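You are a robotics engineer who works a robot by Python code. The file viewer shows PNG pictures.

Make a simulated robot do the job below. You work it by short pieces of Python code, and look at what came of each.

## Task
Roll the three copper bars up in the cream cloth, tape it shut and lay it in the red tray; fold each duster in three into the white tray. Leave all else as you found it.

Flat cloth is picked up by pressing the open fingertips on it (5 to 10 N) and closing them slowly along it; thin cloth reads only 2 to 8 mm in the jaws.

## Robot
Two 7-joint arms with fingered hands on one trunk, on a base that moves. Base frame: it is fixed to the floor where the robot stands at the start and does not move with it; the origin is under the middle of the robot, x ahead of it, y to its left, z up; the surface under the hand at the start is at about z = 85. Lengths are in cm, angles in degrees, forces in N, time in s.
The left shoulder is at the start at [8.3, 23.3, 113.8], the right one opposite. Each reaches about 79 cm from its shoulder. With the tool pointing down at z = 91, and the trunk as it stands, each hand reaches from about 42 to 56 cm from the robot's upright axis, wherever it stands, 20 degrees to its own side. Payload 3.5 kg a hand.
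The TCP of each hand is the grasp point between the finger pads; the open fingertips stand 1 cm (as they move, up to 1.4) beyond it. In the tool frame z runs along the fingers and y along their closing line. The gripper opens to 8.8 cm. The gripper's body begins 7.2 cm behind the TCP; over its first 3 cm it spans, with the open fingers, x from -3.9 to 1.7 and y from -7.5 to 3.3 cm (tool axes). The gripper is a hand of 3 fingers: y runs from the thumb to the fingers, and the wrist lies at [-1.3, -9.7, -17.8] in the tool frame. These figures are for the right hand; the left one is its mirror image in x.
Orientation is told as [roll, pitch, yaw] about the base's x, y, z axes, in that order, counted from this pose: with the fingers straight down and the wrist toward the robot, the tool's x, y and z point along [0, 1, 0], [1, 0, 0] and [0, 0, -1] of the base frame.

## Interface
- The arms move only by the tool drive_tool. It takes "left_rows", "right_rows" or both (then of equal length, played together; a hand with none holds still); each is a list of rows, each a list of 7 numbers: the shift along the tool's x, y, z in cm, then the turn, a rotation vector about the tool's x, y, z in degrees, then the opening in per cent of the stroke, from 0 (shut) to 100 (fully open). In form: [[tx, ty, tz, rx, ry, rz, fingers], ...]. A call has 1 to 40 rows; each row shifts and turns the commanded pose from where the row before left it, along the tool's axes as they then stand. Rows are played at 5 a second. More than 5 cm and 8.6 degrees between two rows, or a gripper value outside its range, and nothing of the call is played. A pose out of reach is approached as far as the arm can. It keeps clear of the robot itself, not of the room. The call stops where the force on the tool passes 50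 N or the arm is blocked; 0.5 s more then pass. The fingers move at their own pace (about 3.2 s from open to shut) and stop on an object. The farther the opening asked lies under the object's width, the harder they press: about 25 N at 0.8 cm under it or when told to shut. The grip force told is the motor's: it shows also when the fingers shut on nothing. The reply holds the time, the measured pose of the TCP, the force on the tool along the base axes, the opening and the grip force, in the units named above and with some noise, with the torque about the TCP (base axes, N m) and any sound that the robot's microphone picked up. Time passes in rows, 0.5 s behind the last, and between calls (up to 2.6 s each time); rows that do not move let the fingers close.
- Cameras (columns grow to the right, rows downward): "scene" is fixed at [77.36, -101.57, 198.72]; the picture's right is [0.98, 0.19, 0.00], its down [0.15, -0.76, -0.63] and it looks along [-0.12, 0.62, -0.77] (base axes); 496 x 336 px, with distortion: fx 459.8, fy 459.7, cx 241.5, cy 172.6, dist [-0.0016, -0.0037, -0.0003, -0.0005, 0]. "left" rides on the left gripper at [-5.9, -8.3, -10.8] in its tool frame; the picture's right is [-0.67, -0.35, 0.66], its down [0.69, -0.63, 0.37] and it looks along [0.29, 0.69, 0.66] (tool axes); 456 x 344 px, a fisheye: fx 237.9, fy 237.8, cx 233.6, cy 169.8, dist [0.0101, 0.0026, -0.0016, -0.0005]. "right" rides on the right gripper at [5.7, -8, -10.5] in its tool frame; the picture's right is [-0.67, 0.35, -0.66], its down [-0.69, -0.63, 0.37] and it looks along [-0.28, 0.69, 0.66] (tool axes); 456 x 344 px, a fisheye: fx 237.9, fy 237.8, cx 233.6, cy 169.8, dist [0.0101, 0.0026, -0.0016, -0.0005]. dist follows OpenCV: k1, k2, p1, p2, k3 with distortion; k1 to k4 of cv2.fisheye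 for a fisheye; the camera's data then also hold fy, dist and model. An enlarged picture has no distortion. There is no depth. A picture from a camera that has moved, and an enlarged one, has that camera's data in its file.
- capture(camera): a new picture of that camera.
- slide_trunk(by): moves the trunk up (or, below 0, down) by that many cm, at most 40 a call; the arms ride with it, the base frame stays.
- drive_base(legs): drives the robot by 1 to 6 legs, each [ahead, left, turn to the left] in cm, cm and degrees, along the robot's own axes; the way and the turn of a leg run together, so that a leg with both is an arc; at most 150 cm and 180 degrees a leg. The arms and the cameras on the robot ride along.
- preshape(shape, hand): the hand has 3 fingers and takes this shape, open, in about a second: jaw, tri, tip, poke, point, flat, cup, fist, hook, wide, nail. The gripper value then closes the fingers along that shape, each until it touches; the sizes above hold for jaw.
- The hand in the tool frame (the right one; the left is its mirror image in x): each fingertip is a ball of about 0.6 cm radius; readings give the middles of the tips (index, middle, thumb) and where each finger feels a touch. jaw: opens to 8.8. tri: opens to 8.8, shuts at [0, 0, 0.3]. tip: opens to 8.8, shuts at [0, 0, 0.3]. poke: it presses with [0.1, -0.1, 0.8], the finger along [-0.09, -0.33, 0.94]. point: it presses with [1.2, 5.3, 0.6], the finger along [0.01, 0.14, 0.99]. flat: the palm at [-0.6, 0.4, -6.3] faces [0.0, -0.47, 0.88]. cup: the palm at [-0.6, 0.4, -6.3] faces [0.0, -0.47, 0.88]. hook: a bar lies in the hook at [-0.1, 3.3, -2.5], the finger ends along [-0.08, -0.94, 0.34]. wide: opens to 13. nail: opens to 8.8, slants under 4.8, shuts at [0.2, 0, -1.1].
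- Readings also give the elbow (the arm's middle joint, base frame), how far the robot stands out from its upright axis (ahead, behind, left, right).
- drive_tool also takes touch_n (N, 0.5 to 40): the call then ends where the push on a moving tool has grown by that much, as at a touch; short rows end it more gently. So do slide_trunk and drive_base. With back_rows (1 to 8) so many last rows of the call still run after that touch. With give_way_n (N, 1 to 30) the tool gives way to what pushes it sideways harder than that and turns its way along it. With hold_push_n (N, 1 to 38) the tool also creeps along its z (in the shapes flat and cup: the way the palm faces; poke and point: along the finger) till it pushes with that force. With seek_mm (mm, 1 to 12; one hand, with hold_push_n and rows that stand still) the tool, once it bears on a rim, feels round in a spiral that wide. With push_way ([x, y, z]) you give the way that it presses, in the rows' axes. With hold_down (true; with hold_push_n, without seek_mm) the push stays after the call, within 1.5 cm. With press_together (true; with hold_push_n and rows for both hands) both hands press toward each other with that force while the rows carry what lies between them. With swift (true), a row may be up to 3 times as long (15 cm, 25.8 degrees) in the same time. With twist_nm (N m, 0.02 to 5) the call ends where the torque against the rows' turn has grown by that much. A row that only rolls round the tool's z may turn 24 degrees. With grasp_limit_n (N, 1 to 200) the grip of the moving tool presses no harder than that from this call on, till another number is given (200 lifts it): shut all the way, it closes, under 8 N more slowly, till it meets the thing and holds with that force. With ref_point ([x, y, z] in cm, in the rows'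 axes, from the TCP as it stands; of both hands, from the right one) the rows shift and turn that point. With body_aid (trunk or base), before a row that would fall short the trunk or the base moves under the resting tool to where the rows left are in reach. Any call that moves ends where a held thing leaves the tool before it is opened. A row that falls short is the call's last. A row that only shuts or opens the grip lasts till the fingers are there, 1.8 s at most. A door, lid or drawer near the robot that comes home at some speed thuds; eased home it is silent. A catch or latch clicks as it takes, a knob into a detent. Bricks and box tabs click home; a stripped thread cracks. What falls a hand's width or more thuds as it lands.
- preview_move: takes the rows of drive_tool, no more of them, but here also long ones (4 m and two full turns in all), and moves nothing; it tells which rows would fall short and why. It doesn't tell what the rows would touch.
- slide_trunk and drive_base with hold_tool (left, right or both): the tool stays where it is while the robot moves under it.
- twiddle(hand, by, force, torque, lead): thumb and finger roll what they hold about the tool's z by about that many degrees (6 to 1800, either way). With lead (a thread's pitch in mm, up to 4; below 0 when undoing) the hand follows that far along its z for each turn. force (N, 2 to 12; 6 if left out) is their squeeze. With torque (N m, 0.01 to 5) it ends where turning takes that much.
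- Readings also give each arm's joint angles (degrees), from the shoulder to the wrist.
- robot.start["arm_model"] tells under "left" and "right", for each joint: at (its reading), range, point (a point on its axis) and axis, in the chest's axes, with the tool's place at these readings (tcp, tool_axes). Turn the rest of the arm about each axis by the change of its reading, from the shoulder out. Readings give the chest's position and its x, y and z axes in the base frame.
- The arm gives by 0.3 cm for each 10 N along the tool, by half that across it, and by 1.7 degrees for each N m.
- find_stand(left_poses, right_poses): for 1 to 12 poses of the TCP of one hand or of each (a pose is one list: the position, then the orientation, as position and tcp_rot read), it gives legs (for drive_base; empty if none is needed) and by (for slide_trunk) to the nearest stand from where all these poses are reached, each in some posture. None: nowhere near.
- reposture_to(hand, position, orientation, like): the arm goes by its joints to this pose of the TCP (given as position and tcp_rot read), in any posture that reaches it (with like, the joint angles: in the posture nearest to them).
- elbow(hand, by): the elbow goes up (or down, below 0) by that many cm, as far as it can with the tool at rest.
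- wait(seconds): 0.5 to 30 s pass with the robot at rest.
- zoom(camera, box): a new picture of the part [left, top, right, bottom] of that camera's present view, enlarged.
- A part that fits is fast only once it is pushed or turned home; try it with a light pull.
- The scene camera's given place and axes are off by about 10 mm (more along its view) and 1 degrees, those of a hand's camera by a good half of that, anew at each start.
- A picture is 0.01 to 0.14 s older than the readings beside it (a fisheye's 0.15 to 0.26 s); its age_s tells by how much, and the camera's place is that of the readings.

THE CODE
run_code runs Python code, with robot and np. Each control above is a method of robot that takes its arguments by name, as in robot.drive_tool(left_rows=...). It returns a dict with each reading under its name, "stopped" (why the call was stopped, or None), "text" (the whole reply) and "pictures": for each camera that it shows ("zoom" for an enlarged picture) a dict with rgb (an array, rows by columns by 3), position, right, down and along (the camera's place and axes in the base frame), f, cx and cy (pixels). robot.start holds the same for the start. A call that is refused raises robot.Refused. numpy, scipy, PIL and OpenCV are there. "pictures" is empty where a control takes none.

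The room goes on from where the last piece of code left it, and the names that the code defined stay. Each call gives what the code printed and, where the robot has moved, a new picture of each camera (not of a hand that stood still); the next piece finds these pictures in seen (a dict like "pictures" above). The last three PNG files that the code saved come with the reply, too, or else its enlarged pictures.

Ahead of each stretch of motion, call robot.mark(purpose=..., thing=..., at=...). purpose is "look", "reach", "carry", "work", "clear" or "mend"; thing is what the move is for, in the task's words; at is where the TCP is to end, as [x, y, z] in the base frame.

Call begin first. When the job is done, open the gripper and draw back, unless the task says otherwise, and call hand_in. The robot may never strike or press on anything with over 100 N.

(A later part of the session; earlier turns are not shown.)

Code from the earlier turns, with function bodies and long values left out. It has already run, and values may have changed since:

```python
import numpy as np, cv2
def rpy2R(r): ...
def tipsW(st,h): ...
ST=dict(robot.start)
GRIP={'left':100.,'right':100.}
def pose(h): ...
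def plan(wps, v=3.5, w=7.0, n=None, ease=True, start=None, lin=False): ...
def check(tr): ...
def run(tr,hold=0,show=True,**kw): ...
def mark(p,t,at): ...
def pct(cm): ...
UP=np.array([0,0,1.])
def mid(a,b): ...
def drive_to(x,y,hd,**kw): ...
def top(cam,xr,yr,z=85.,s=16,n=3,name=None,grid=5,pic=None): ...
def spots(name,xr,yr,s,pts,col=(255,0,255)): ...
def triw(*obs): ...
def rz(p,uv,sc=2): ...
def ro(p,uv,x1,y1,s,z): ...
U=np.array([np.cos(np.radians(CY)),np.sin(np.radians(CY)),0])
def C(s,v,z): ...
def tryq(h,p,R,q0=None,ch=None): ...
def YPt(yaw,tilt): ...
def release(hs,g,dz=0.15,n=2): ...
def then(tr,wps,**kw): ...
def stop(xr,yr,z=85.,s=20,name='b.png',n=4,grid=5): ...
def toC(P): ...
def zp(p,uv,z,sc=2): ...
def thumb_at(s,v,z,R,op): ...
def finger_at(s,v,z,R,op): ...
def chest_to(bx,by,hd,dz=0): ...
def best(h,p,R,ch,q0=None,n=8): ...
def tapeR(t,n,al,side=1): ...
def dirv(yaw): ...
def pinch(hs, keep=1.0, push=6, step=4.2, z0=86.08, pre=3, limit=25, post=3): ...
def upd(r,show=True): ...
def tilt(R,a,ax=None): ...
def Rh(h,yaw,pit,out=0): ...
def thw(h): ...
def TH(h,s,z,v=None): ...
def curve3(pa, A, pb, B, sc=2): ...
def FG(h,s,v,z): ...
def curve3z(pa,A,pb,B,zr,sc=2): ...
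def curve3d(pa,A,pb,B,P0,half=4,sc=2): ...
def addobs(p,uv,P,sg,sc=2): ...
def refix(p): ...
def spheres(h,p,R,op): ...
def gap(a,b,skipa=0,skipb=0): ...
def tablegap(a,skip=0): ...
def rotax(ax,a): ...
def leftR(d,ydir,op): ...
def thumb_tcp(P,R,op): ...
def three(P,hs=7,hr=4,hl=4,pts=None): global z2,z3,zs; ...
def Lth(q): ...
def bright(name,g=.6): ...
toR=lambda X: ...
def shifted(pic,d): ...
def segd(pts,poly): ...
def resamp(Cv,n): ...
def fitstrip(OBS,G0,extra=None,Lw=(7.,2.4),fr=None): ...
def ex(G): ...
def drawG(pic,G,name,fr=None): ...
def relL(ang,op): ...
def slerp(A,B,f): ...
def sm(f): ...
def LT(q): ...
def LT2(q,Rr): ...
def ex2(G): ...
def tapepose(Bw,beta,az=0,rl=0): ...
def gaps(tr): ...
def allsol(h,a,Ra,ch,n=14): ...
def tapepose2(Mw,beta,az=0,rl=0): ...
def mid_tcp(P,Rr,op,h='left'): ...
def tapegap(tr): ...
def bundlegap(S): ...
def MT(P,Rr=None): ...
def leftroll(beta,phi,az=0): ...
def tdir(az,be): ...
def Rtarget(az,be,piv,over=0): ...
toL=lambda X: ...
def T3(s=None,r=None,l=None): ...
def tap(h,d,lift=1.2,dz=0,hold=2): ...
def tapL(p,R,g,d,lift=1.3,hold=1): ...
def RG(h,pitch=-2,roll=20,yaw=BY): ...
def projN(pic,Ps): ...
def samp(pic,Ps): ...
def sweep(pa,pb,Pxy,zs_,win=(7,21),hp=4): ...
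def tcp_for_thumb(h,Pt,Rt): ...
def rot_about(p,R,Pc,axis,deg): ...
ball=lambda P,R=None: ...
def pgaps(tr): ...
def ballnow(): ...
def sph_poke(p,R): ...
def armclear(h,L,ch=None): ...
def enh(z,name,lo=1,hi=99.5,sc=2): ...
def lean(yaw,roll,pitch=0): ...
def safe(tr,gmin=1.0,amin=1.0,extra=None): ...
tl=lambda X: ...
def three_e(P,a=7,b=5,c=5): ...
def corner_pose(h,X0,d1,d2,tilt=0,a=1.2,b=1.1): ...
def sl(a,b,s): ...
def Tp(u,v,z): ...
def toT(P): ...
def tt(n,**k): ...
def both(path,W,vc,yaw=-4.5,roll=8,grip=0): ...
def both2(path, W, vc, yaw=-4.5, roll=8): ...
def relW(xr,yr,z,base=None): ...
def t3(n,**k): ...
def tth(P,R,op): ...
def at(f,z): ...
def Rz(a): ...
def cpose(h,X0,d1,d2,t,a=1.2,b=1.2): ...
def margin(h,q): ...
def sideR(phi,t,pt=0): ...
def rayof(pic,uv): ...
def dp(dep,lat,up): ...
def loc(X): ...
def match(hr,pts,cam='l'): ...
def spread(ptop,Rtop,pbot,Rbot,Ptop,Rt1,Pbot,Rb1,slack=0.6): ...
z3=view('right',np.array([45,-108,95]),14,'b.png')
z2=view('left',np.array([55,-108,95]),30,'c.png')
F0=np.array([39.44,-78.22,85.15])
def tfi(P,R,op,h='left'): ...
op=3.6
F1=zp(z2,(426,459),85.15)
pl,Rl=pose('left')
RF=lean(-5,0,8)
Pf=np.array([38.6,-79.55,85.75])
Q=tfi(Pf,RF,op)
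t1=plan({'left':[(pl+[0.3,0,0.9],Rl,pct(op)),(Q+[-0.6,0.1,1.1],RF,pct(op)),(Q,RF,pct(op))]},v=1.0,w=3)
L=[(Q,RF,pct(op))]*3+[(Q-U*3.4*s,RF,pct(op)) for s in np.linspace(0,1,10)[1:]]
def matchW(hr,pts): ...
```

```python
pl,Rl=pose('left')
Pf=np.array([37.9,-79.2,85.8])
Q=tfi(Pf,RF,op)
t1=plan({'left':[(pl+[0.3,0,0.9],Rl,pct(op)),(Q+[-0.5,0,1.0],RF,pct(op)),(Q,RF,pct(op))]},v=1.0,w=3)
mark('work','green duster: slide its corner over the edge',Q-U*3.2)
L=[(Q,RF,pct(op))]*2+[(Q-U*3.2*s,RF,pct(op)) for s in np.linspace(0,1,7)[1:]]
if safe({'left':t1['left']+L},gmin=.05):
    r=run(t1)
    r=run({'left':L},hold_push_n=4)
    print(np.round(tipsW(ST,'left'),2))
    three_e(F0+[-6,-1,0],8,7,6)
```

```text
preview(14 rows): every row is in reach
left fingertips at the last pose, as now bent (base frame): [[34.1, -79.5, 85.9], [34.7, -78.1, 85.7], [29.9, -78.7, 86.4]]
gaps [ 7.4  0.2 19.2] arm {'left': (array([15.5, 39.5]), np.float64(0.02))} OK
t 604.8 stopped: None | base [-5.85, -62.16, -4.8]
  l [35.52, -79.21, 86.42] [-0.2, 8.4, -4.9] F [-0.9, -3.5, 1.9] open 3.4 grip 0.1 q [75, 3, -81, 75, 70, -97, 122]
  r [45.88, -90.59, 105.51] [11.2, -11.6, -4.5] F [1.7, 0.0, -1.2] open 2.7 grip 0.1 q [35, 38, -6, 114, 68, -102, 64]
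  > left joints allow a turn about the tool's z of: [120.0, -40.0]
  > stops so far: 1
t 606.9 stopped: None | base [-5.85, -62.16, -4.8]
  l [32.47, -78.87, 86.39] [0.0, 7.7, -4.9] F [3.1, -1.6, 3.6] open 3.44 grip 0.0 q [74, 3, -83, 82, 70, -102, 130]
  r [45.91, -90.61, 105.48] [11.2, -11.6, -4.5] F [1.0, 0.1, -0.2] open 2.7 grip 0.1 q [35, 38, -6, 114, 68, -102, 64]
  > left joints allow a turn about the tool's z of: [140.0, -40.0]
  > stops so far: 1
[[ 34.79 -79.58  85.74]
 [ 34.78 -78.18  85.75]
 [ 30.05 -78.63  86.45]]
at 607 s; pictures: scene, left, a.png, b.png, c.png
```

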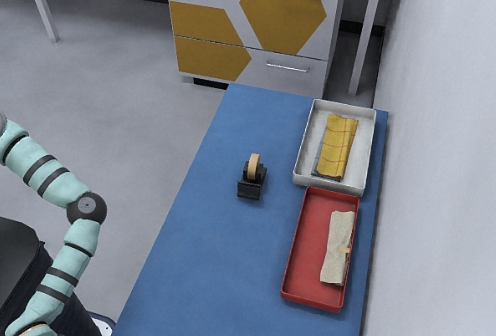

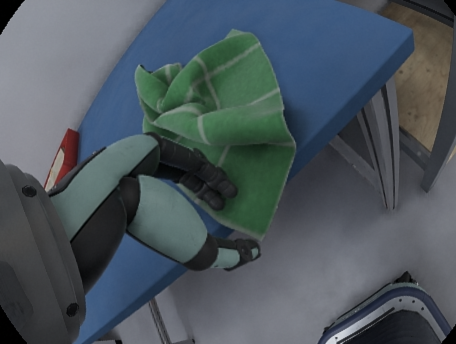

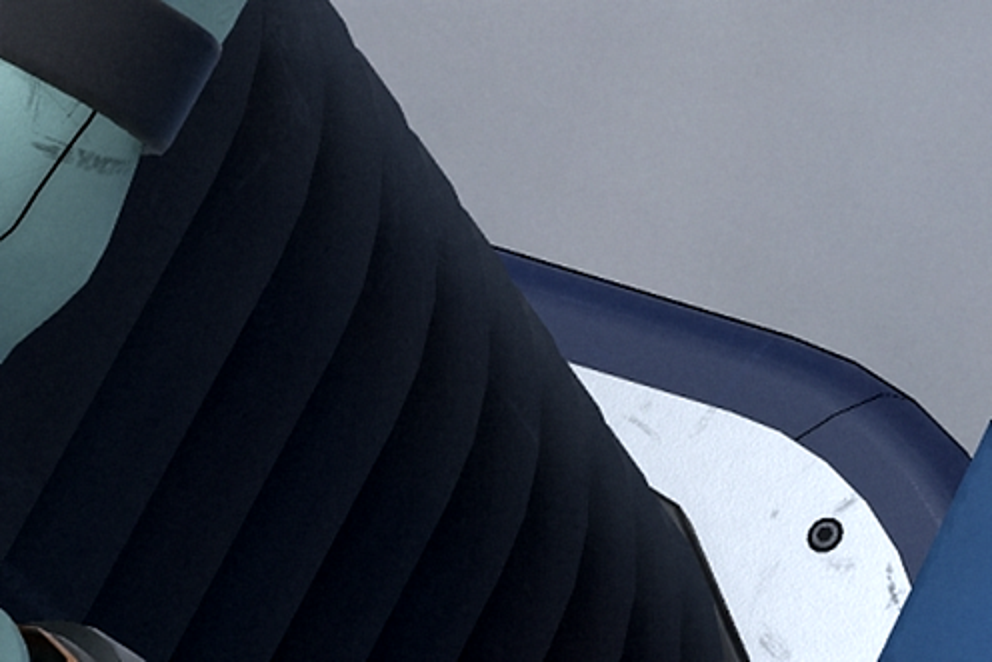

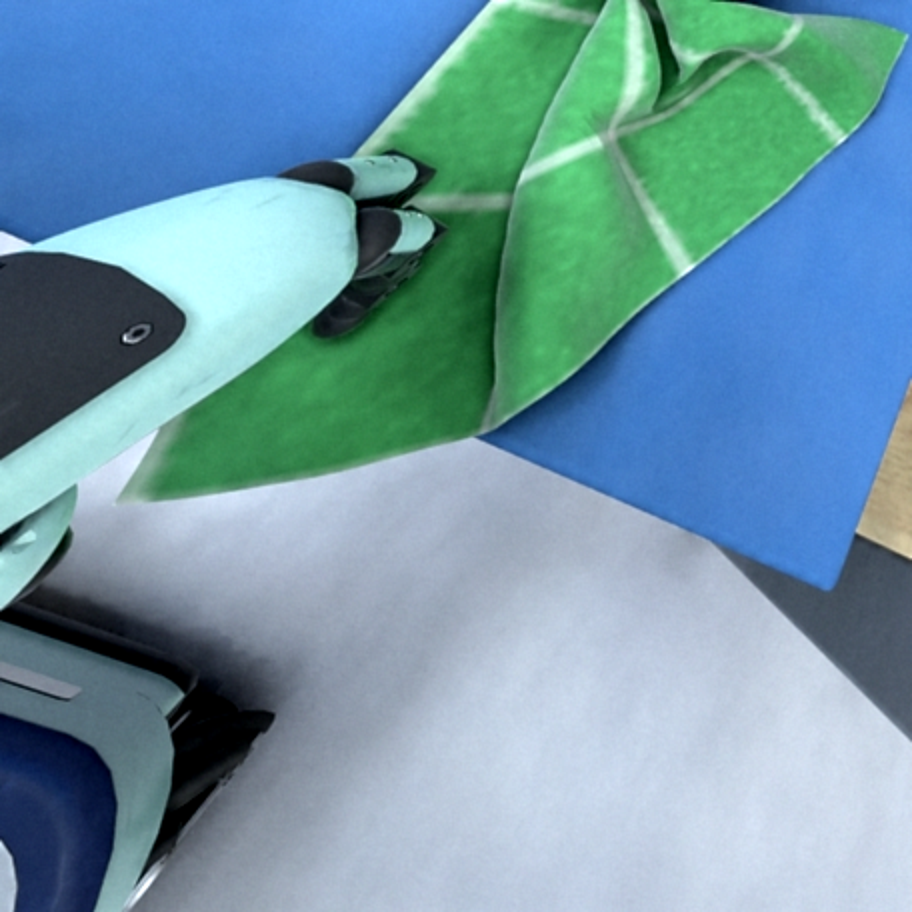

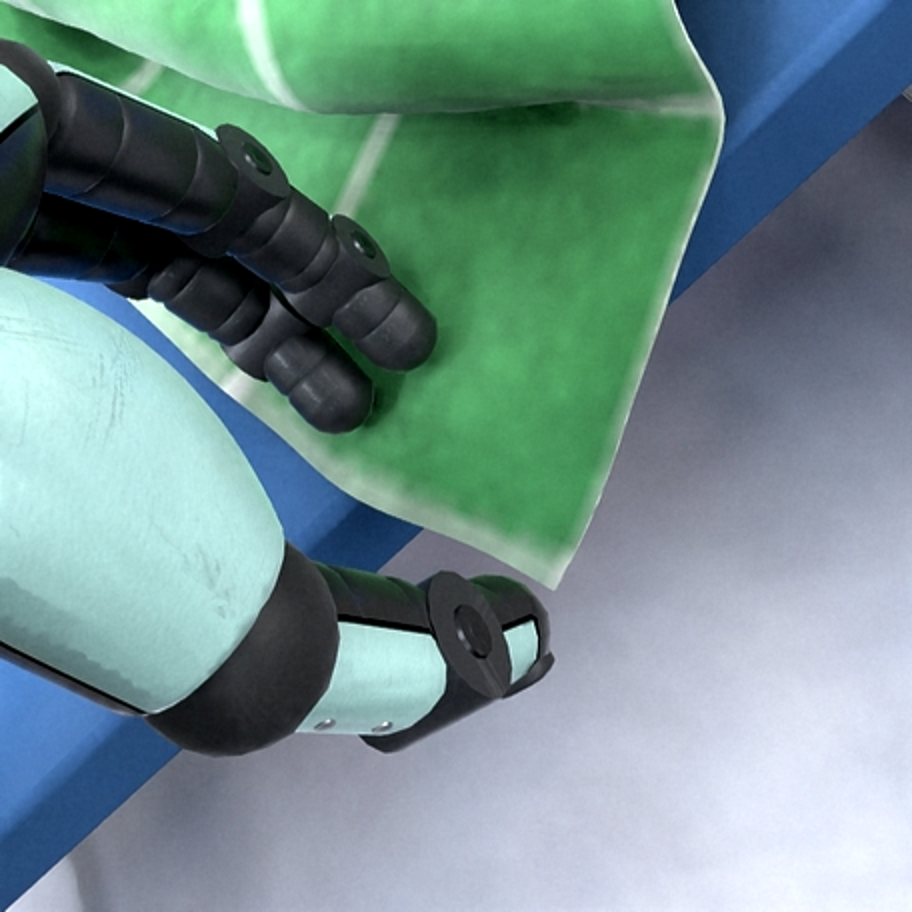

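```python
F2=t3('corner',r=(117,501),l=(556,589))
N=matchW([(117,501),(200,496),(300,480),(400,455),(480,434)],[(590,520),(625,420),(675,290)])
Lh=matchW([(117,501),(140,462),(160,428),(200,370)],[(500,560),(430,528)])
```

```text
corner [ 30.84 -78.75  84.3 ] [0.02 0.02]
(590, 520) [179. 497.] [ 31.1  -79.84  84.51] [0.01 0.01]
(625, 420) [260. 486.] [ 31.55 -81.24  84.93] [0.01 0.01]
(675, 290) [365. 464.] [ 32.28 -82.98  85.07] [0. 0.]
(500, 560) [153. 440.] [ 31.77 -78.25  84.26] [0. 0.]
(430, 528) [200. 370.] [ 32.95 -77.66  84.33] [0.06 0.06]
at 607 s; pictures: none, as the robot has not moved
```

```python
pl,Rl=pose('left')
def under(yw,pt,op0):
    Rg=lean(yw,0,pt)
    th0=tipsW(ST,'left')[2]
    w=[(pl+[-0.2,0,0.7],Rl,pct(op)),
       (tth([29.3,-79.1,85.4],slerp(Rl,Rg,.5),op0),slerp(Rl,Rg,.5),pct(op0)),
       (tth([29.4,-79.3,83.5],Rg,op0),Rg,pct(op0))]
    t1=plan({'left':w},v=1.0,w=4.5)['left']
    t2=[(tth(q,Rg,o),Rg,pct(o)) for q,o in [([29.9,-79.3,83.35],op0),([30.5,-79.35,83.35],op0),([31.1,-79.35,83.4],op0),([31.55,-79.4,83.6],op0),([31.7,-79.4,84.0],op0-.2),([31.75,-79.4,84.5],op0-.6)]]
    return t1+t2,Rg
for yw,pt,o in [(0,-30,4.2),(-5,-26,4.8)]:
    L,Rg=under(yw,pt,o)
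    fz=[(P_+R_@np.array([0.2,0.6+g*0.0435,0.28])) for P_,R_,g in L]
    print(yw,pt,'finger z',np.round([f[2] for f in fz],1),'x',np.round([f[0] for f in fz],1))
    print(check({'left':L}))
    print(armclear('left',L))
```

```text
0 -30 finger z [86.3 86.6 86.6 86.5 86.4 86.4 86.3 86.3 86.2 86.2 86.1 86.  86.  86.  86.2 86.6 86.9] x [34.7 34.6 34.6 34.6 34.6 34.6 34.5 34.4 34.3 34.2 34.1 34.6 35.2 35.8 36.3 36.3 36. ]
preview(17 rows): every row is in reach
left fingertips at the last pose, as now bent (base frame): [[35.9, -79.9, 86.7], [35.9, -78.5, 86.7], [31.7, -79.4, 84.3]]
every row is in reach
left fingertips at the last pose, as now bent (base frame): [[35.9, -79.9, 86.7], [35.9, -78.5, 86.7], [31.7, -79.4, 84.3]]
(array([15.2, 39.4]), np.float64(0.01))
-5 -26 finger z [86.3 86.5 86.5 86.4 86.3 86.2 86.2 86.1 86.1 86.1 85.9 85.9 86.  86.2 86.5 86.8] x [34.7 34.7 34.9 35.1 35.2 35.2 35.1 35.  34.9 34.8 35.3 35.9 36.5 37.  37.  36.7]
preview(16 rows): every row is in reach
left fingertips at the last pose, as now bent (base frame): [[36.2, -80.3, 86.5], [36.4, -78.9, 86.5], [32.0, -79.4, 84.4]]
every row is in reach
left fingertips at the last pose, as now bent (base frame): [[36.2, -80.3, 86.5], [36.4, -78.9, 86.5], [32.0, -79.4, 84.4]]
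(array([14.8, 39.4]), np.float64(0.01))
at 607 s; pictures: scene
```

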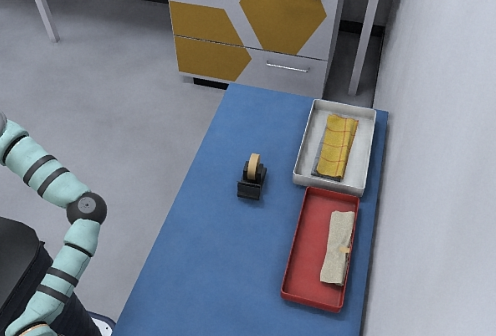

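```python
L,Rg=under(0,-30,4.3)
mark('reach','green duster corner',L[-1][0])
r=run({'left':L})
print(np.round(tipsW(ST,'left'),2))
three_e(F2+[1,-1,0.5],8,7,5)
```

```text
t 610.8 stopped: None | base [-5.85, -62.16, -4.8]
  l [33.67, -79.43, 85.77] [0.1, -29.5, -0.1] F [0.2, -0.2, 1.9] open 3.44 grip 0.0 q [58, -6, -88, 78, 30, -123, 147]
  r [45.9, -90.6, 105.49] [11.2, -11.6, -4.5] F [0.9, 0.5, -0.3] open 2.7 grip 0.0 q [35, 38, -6, 114, 68, -102, 64]
  > left joints allow a turn about the tool's z of: [110.0, -10.0]
  > stops so far: 1
[[ 35.79 -79.95  86.57]
 [ 35.87 -78.49  86.68]
 [ 31.81 -79.44  84.5 ]]
at 611 s; pictures: scene, left, a.png, b.png, c.png
```

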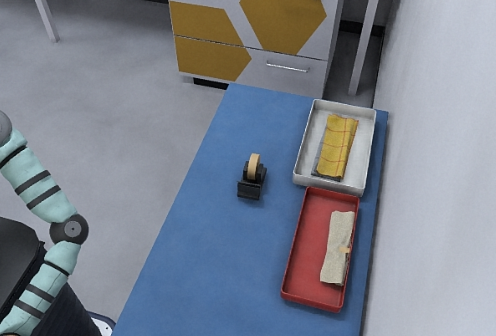

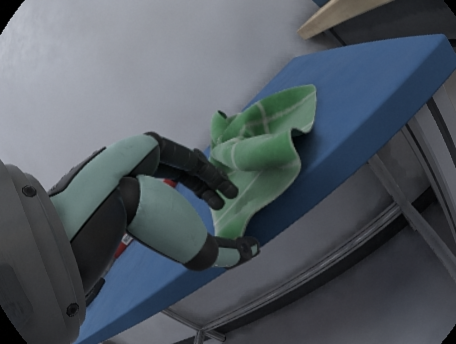

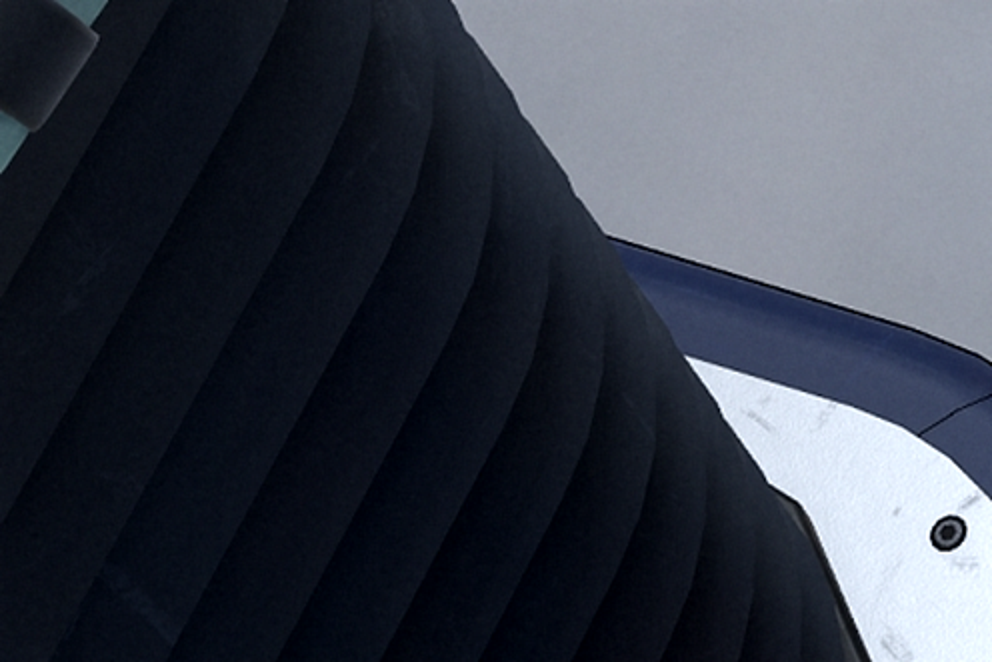

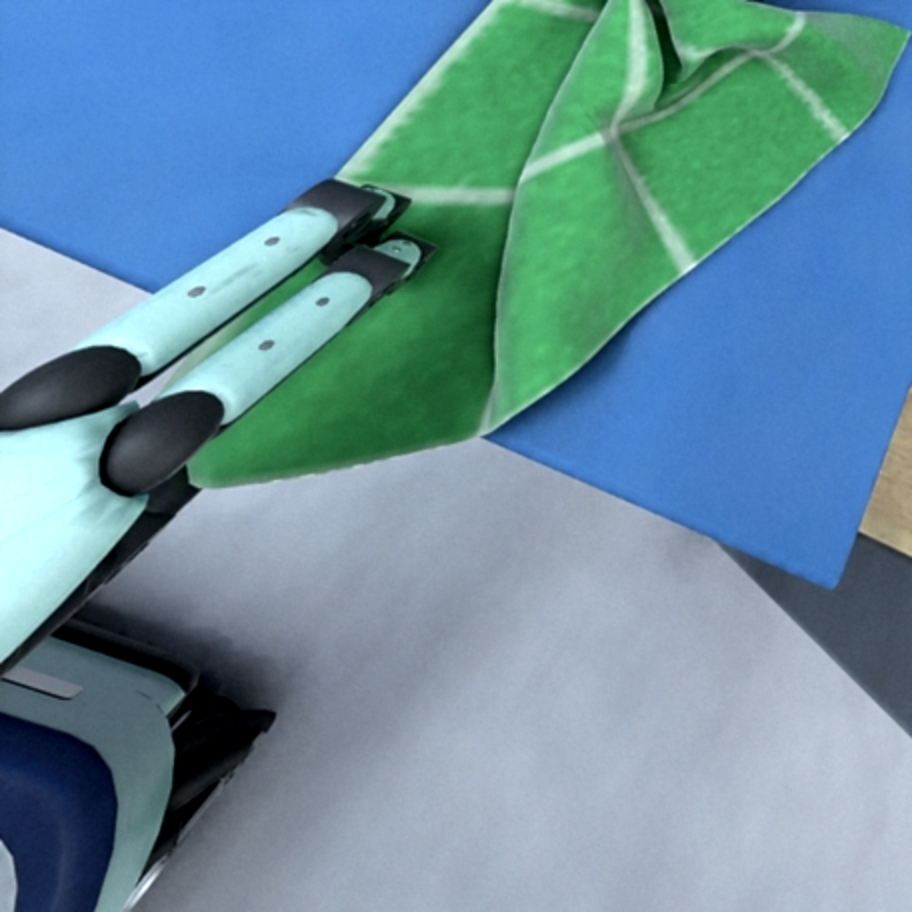

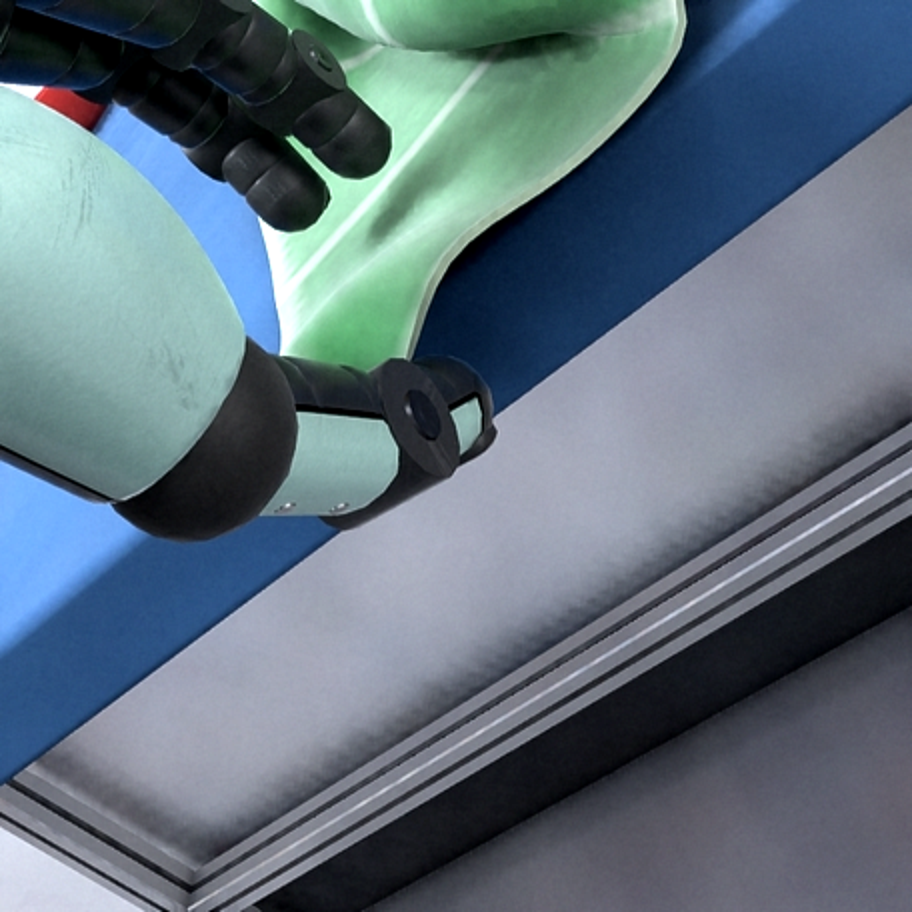

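```python
L=[(tth([x,-79.4,z],Rg,o),Rg,pct(o)) for x,z,o in [(31.85,84.75,3.0),(31.9,84.95,2.5),(31.95,85.15,2.0),(32.0,85.3,1.5),(32.0,85.45,1.0),(32.0,85.55,.5),(32.0,85.6,0),(32.0,85.6,0),(32.0,85.6,0),(32.0,85.6,0)]]
mark('reach','green duster corner',L[-1][0])
r=run({'left':L},grasp_limit_n=12)
if r['stopped'] and 'left the tool' in r['stopped']:
    r=robot.drive_tool(left_rows=[[0]*7]*3); upd(r)
GRIP['left']=0.0
print(r['left_fingertips'])
three_e(F2+[1,-1,0.5],8,7,5)
```

```text
t 613.5 stopped: None | base [-5.85, -62.16, -4.8]
  l [32.46, -79.34, 86.26] [0.2, -29.9, -0.2] F [0.2, -1.6, 1.0] open 0.0 grip 11.7 q [56, -6, -88, 80, 29, -127, 147]
  r [45.9, -90.6, 105.49] [11.2, -11.6, -4.5] F [0.7, 0.2, -0.3] open 2.7 grip 0.1 q [35, 38, -6, 114, 68, -102, 64]
  > left joints allow a turn about the tool's z of: [110.0, -10.0]
  > stops so far: 1
[[-0.5, 0.23, 0.39], [0.97, 0.2, 0.34], [0.07, -0.81, 0.38]]
at 614 s; pictures: scene, left, a.png, b.png, c.png
```

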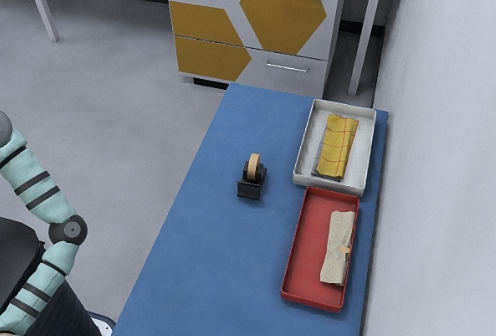

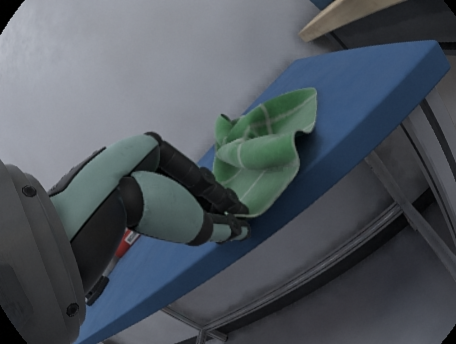

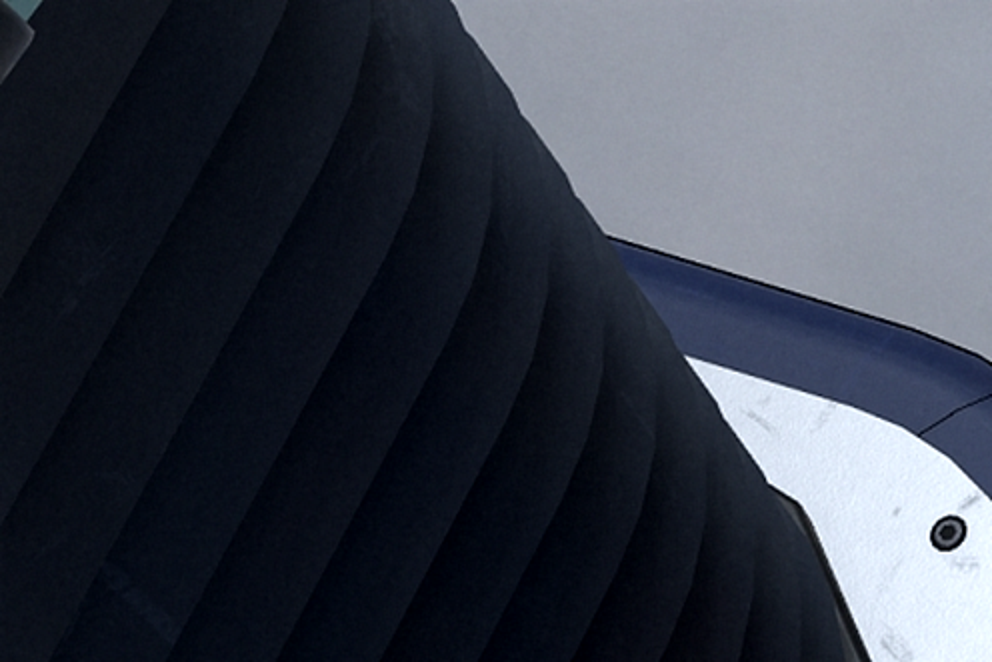

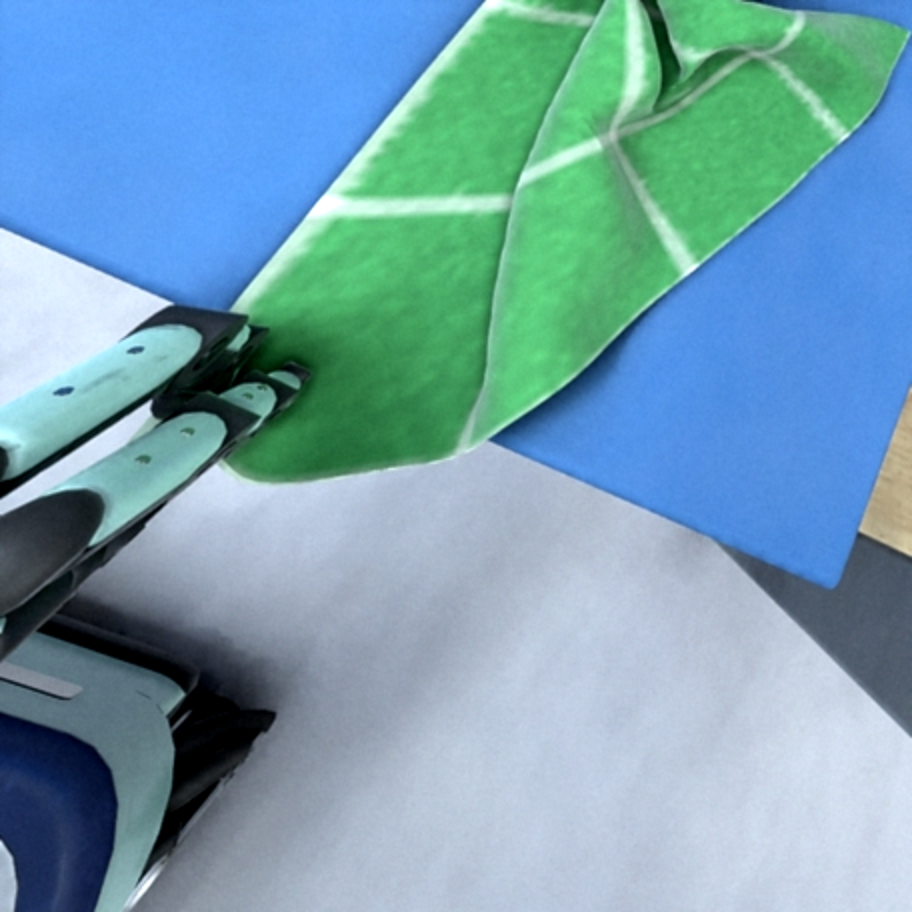

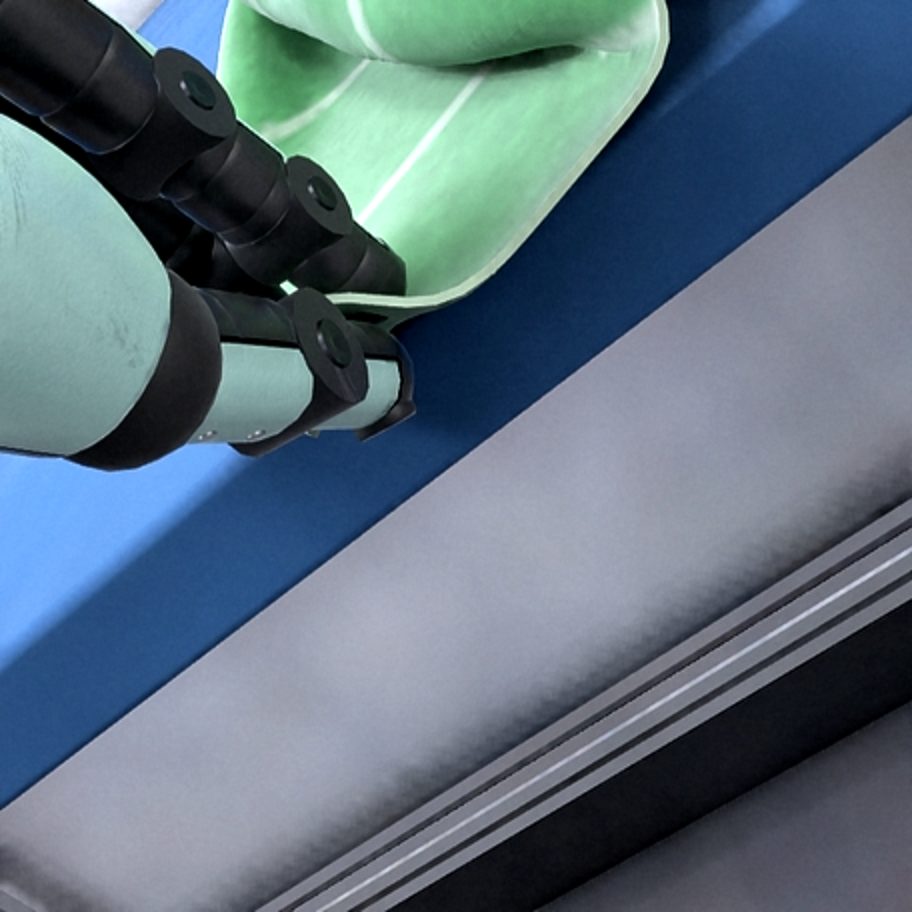

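```python
def sideM(phi,t):   # mirror family: held hem along -x_tool (left on top) / +x_tool up (right below)
    e=np.array([np.cos(np.radians(phi)),np.sin(np.radians(phi)),0]); t=np.radians(t)
    z=np.cos(t)*e-np.sin(t)*UP; x=(np.cos(t)*UP+np.sin(t)*e); y=np.cross(z,x)
    return np.c_[x,y,z]
pl,Rl=pose('left'); p,R=pose('right')
PL=relW(58.5,2.5,124.5); RL=sideM(66,14)
PRw=relW(50,-15,102); Rw=rpy2R([50,-32,-15])
wl=[(np.array([36,-77.5,93.0]),slerp(Rl,RL,.12),0),(np.array([43,-72,106.0]),slerp(Rl,RL,.42),0),(np.array([49.5,-67,118.0]),slerp(Rl,RL,.78),0),(PL,RL,0)]
wr=[(p+[0.3,-0.3,0],slerp(R,Rw,.1),pct(2.7)),(p+[0,0,-0.5],slerp(R,Rw,.35),pct(2.7)),(p+(PRw-p)*.5,slerp(R,Rw,.7),pct(2.7)),(PRw,Rw,pct(2.7))]
tr=plan({'left':wl,'right':wr},v=1.9,w=4.5)
mark('carry','green duster',PL)
if safe(tr,gmin=.3):
    r=run(tr,hold=3)
    three_e(PL-[0,0,19],26,17,17)
```

```text
preview(26 rows): every row is in reach
left fingertips at the last pose, as now bent (base frame): [[52.7, -64.4, 123.8], [52.8, -63.9, 125.3], [51.9, -63.7, 124.4]]
right fingertips at the last pose, as now bent (base frame): [[44.3, -81.1, 103.1], [44.7, -82.2, 102.2], [41.2, -80.7, 100.8]]
gaps [ 5.4  1.5 15.2] arm {'left': (array([17. , 39.4]), np.float64(0.01)), 'right': (array([16.3, 60.4]), np.float64(0.01))} OK
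t 620.2 stopped: None | base [-5.85, -62.16, -4.8]
  l [52.44, -64.46, 124.59] [75.7, -0.4, -24.1] F [-1.4, -1.6, 3.4] open 0.0 grip 11.8 q [104, 15, -72, 71, 75, -143, 66]
  r [42.75, -81.31, 101.99] [50.4, -31.9, -15.0] F [2.9, 0.6, 0.8] open 2.7 grip 0.1 q [9, 16, -2, 120, 54, -48, 35]
  > left joints allow a turn about the tool's z of: [60.0, -80.0]
  > right joints allow a turn about the tool's z of: [40.0, -20.0]
  > stops so far: 1
at 621 s; pictures: scene, right, left, a.png, b.png, c.png
```

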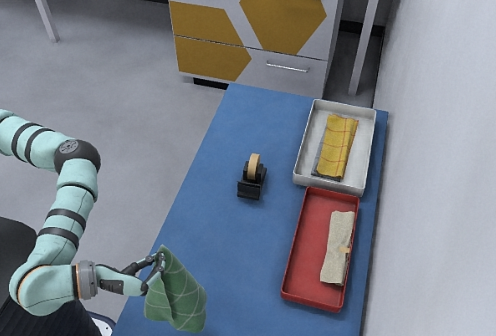

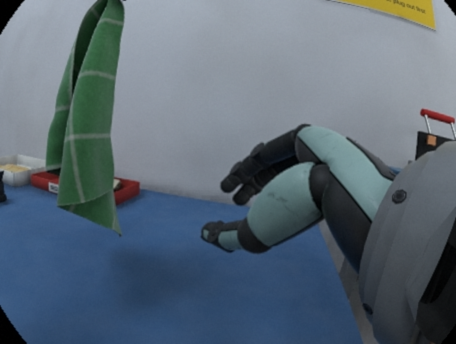

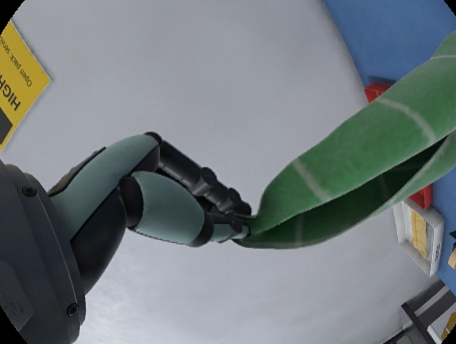

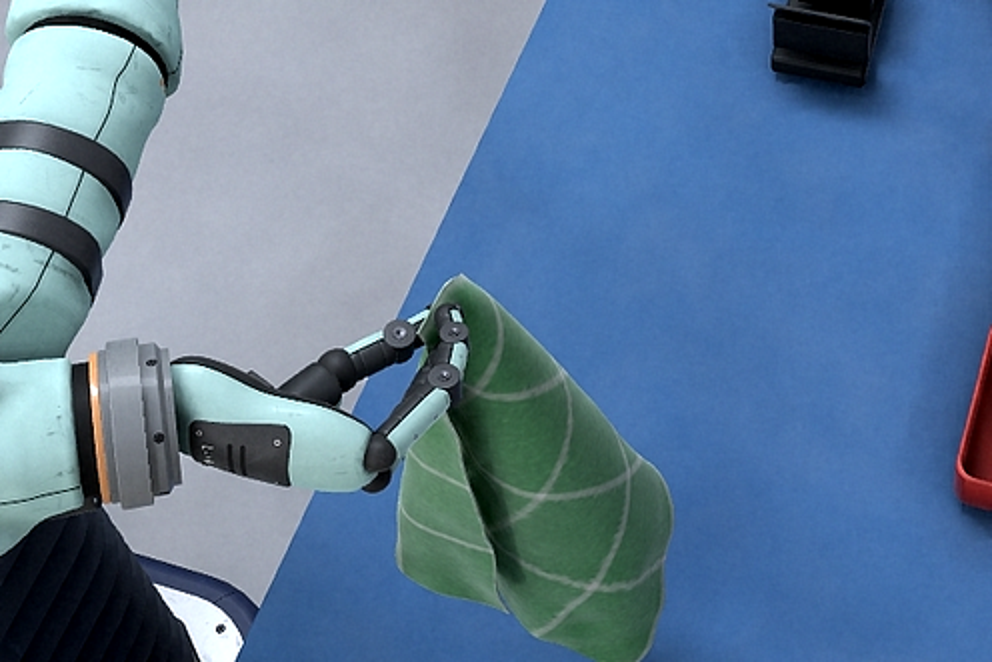

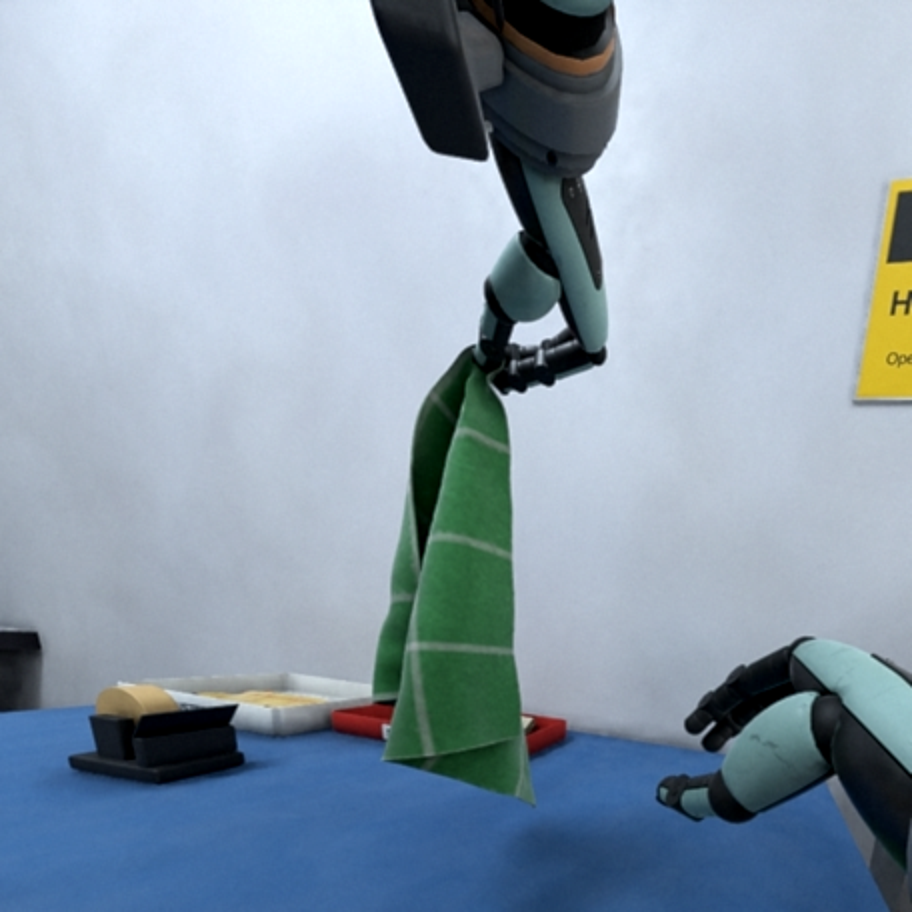

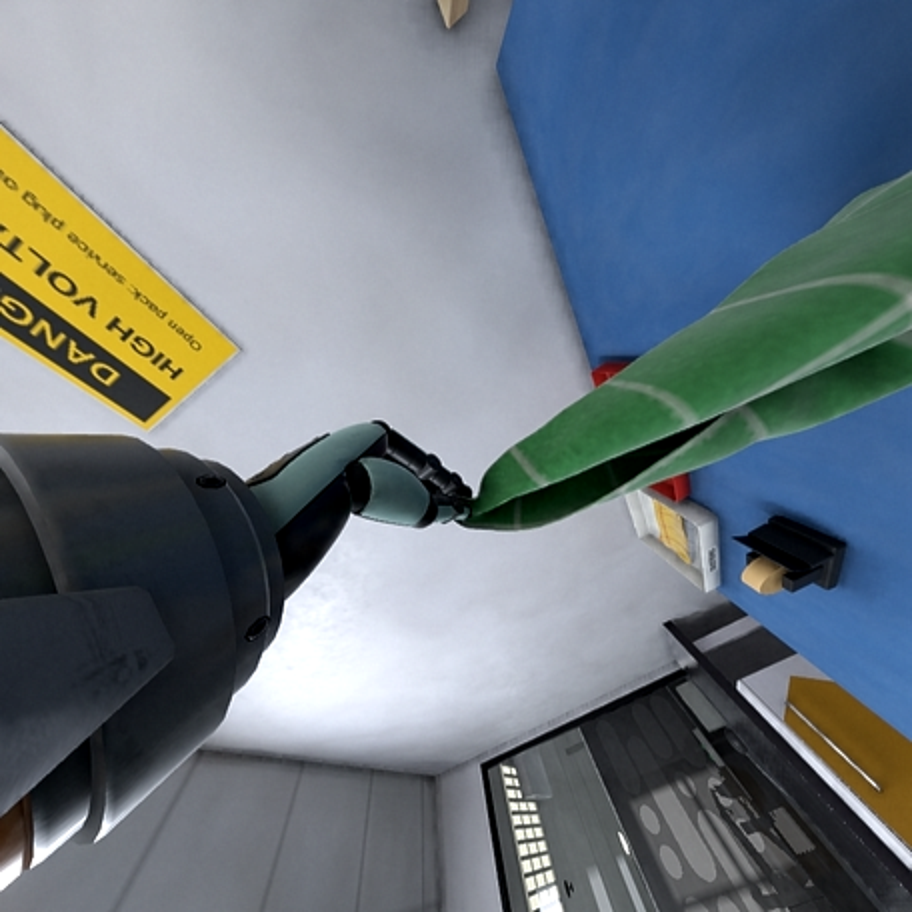

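```python
three_e(PL-[0,0,19],20,10,12)
```

```text
at 625 s; pictures: a.png, b.png, c.png
```

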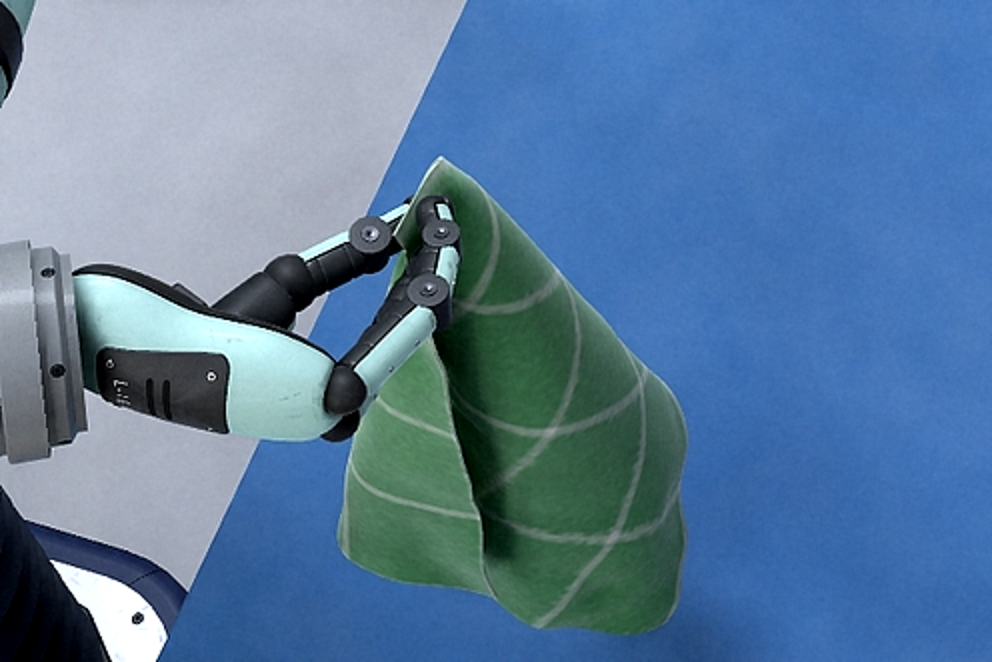

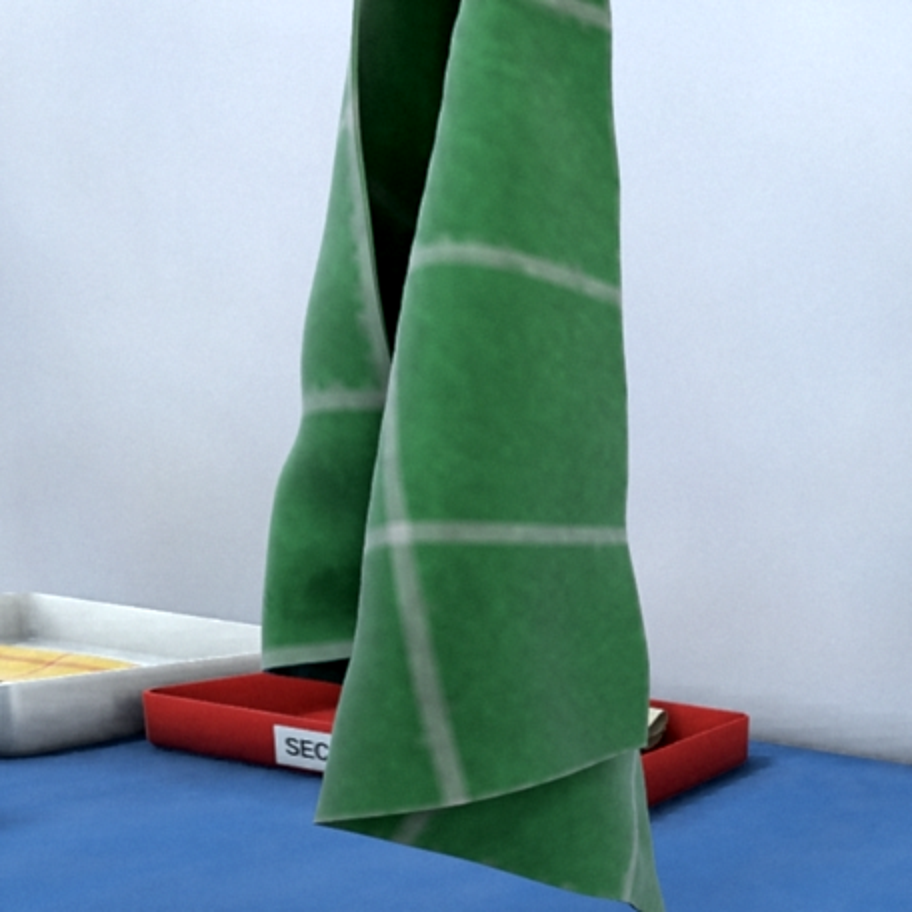

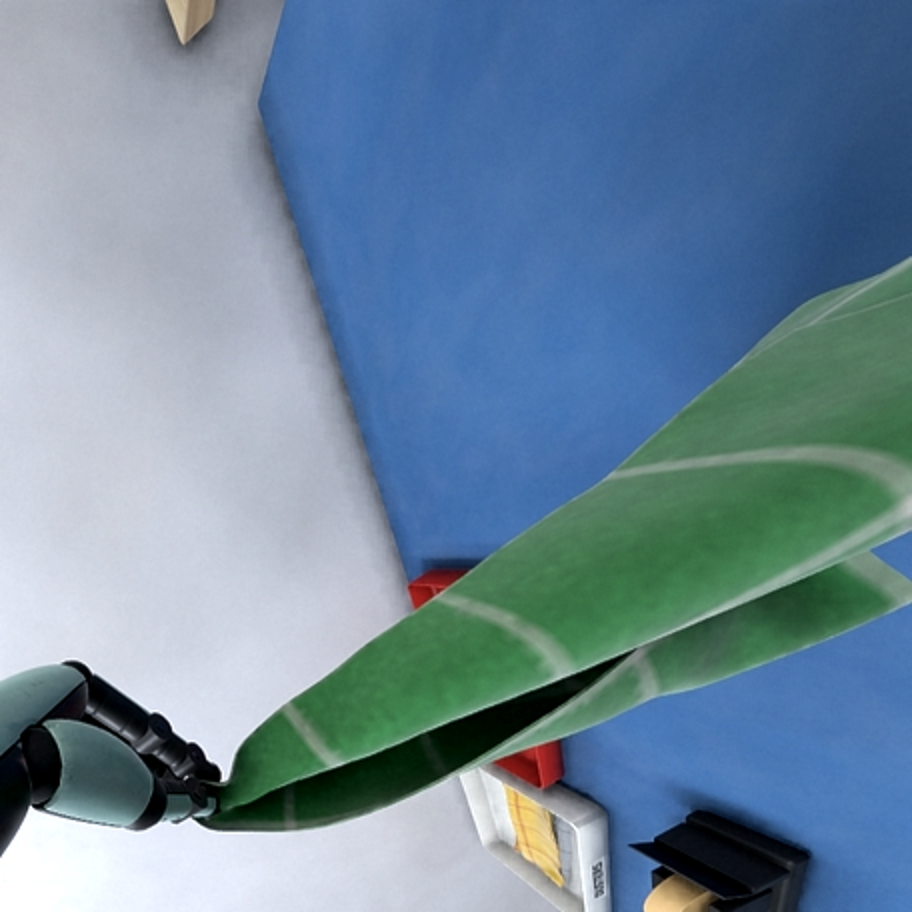

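```python
E0=t3('E',s=(492,598),r=(643,748))
t3('hem3',s=(480,518),r=(627,537),l=(611,475))
t3('hem3 sr',s=(480,518),r=(627,537))
t3('hem2',s=(456,437),r=(621,298),l=(438,597))
t3('g',s=(352,475),r=(399,534))
t3('low1',s=(343,553),r=(457,805))
print(pose('left')[0])
```

```text
E [ 52.1  -66.71  98.57] [0.09 0.09]
hem3 [ 52.16 -66.05 105.03] [0.14 0.15 0.17]
hem3 sr [ 52.27 -66.03 105.14] [0.08 0.08]
hem2 [ 52.19 -65.83 111.97] [0.07 0.08 0.05]
g [ 46.38 -64.9  104.95] [0.56 0.56]
low1 [ 45.6  -66.26  98.86] [0.07 0.07]
[ 52.44 -64.46 124.59]
at 625 s; pictures: none, as the robot has not moved
```

```python
RL=sideM(2,30); PL=relW(58.5,4,124.5)
tr=plan({'left':[(PL,RL,0)]},v=1.5,w=4.5)
mark('work','green duster: present its next corner',PL)
if safe(tr):
    r=run(tr,hold=5)
    three_e(PL-[0,0,19],20,10,12)
```

```text
preview(17 rows): every row is in reach
left fingertips at the last pose, as now bent (base frame): [[52.7, -63.2, 123.7], [53.5, -63.0, 125.1], [53.1, -62.2, 124.3]]
gaps [16.6 34.5 15.2] arm {'left': (array([38., 40.]), np.float64(0.0))} OK
t 630.0 stopped: None | base [-5.85, -62.16, -4.8]
  l [52.81, -63.01, 124.44] [60.1, 0.0, -88.0] F [3.0, -0.7, 2.5] open 0.0 grip 11.8 q [90, 52, -58, 104, 71, -62, -4]
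  r [42.76, -81.23, 102.0] [50.3, -31.9, -14.9] F [3.1, 1.2, 0.8] open 2.7 grip 0.2 q [9, 16, -2, 120, 54, -48, 35]
  > left joints allow a turn about the tool's z of: [240.0, -150.0]
  > stops so far: 1
at 631 s; pictures: scene, left, a.png, b.png, c.png
```

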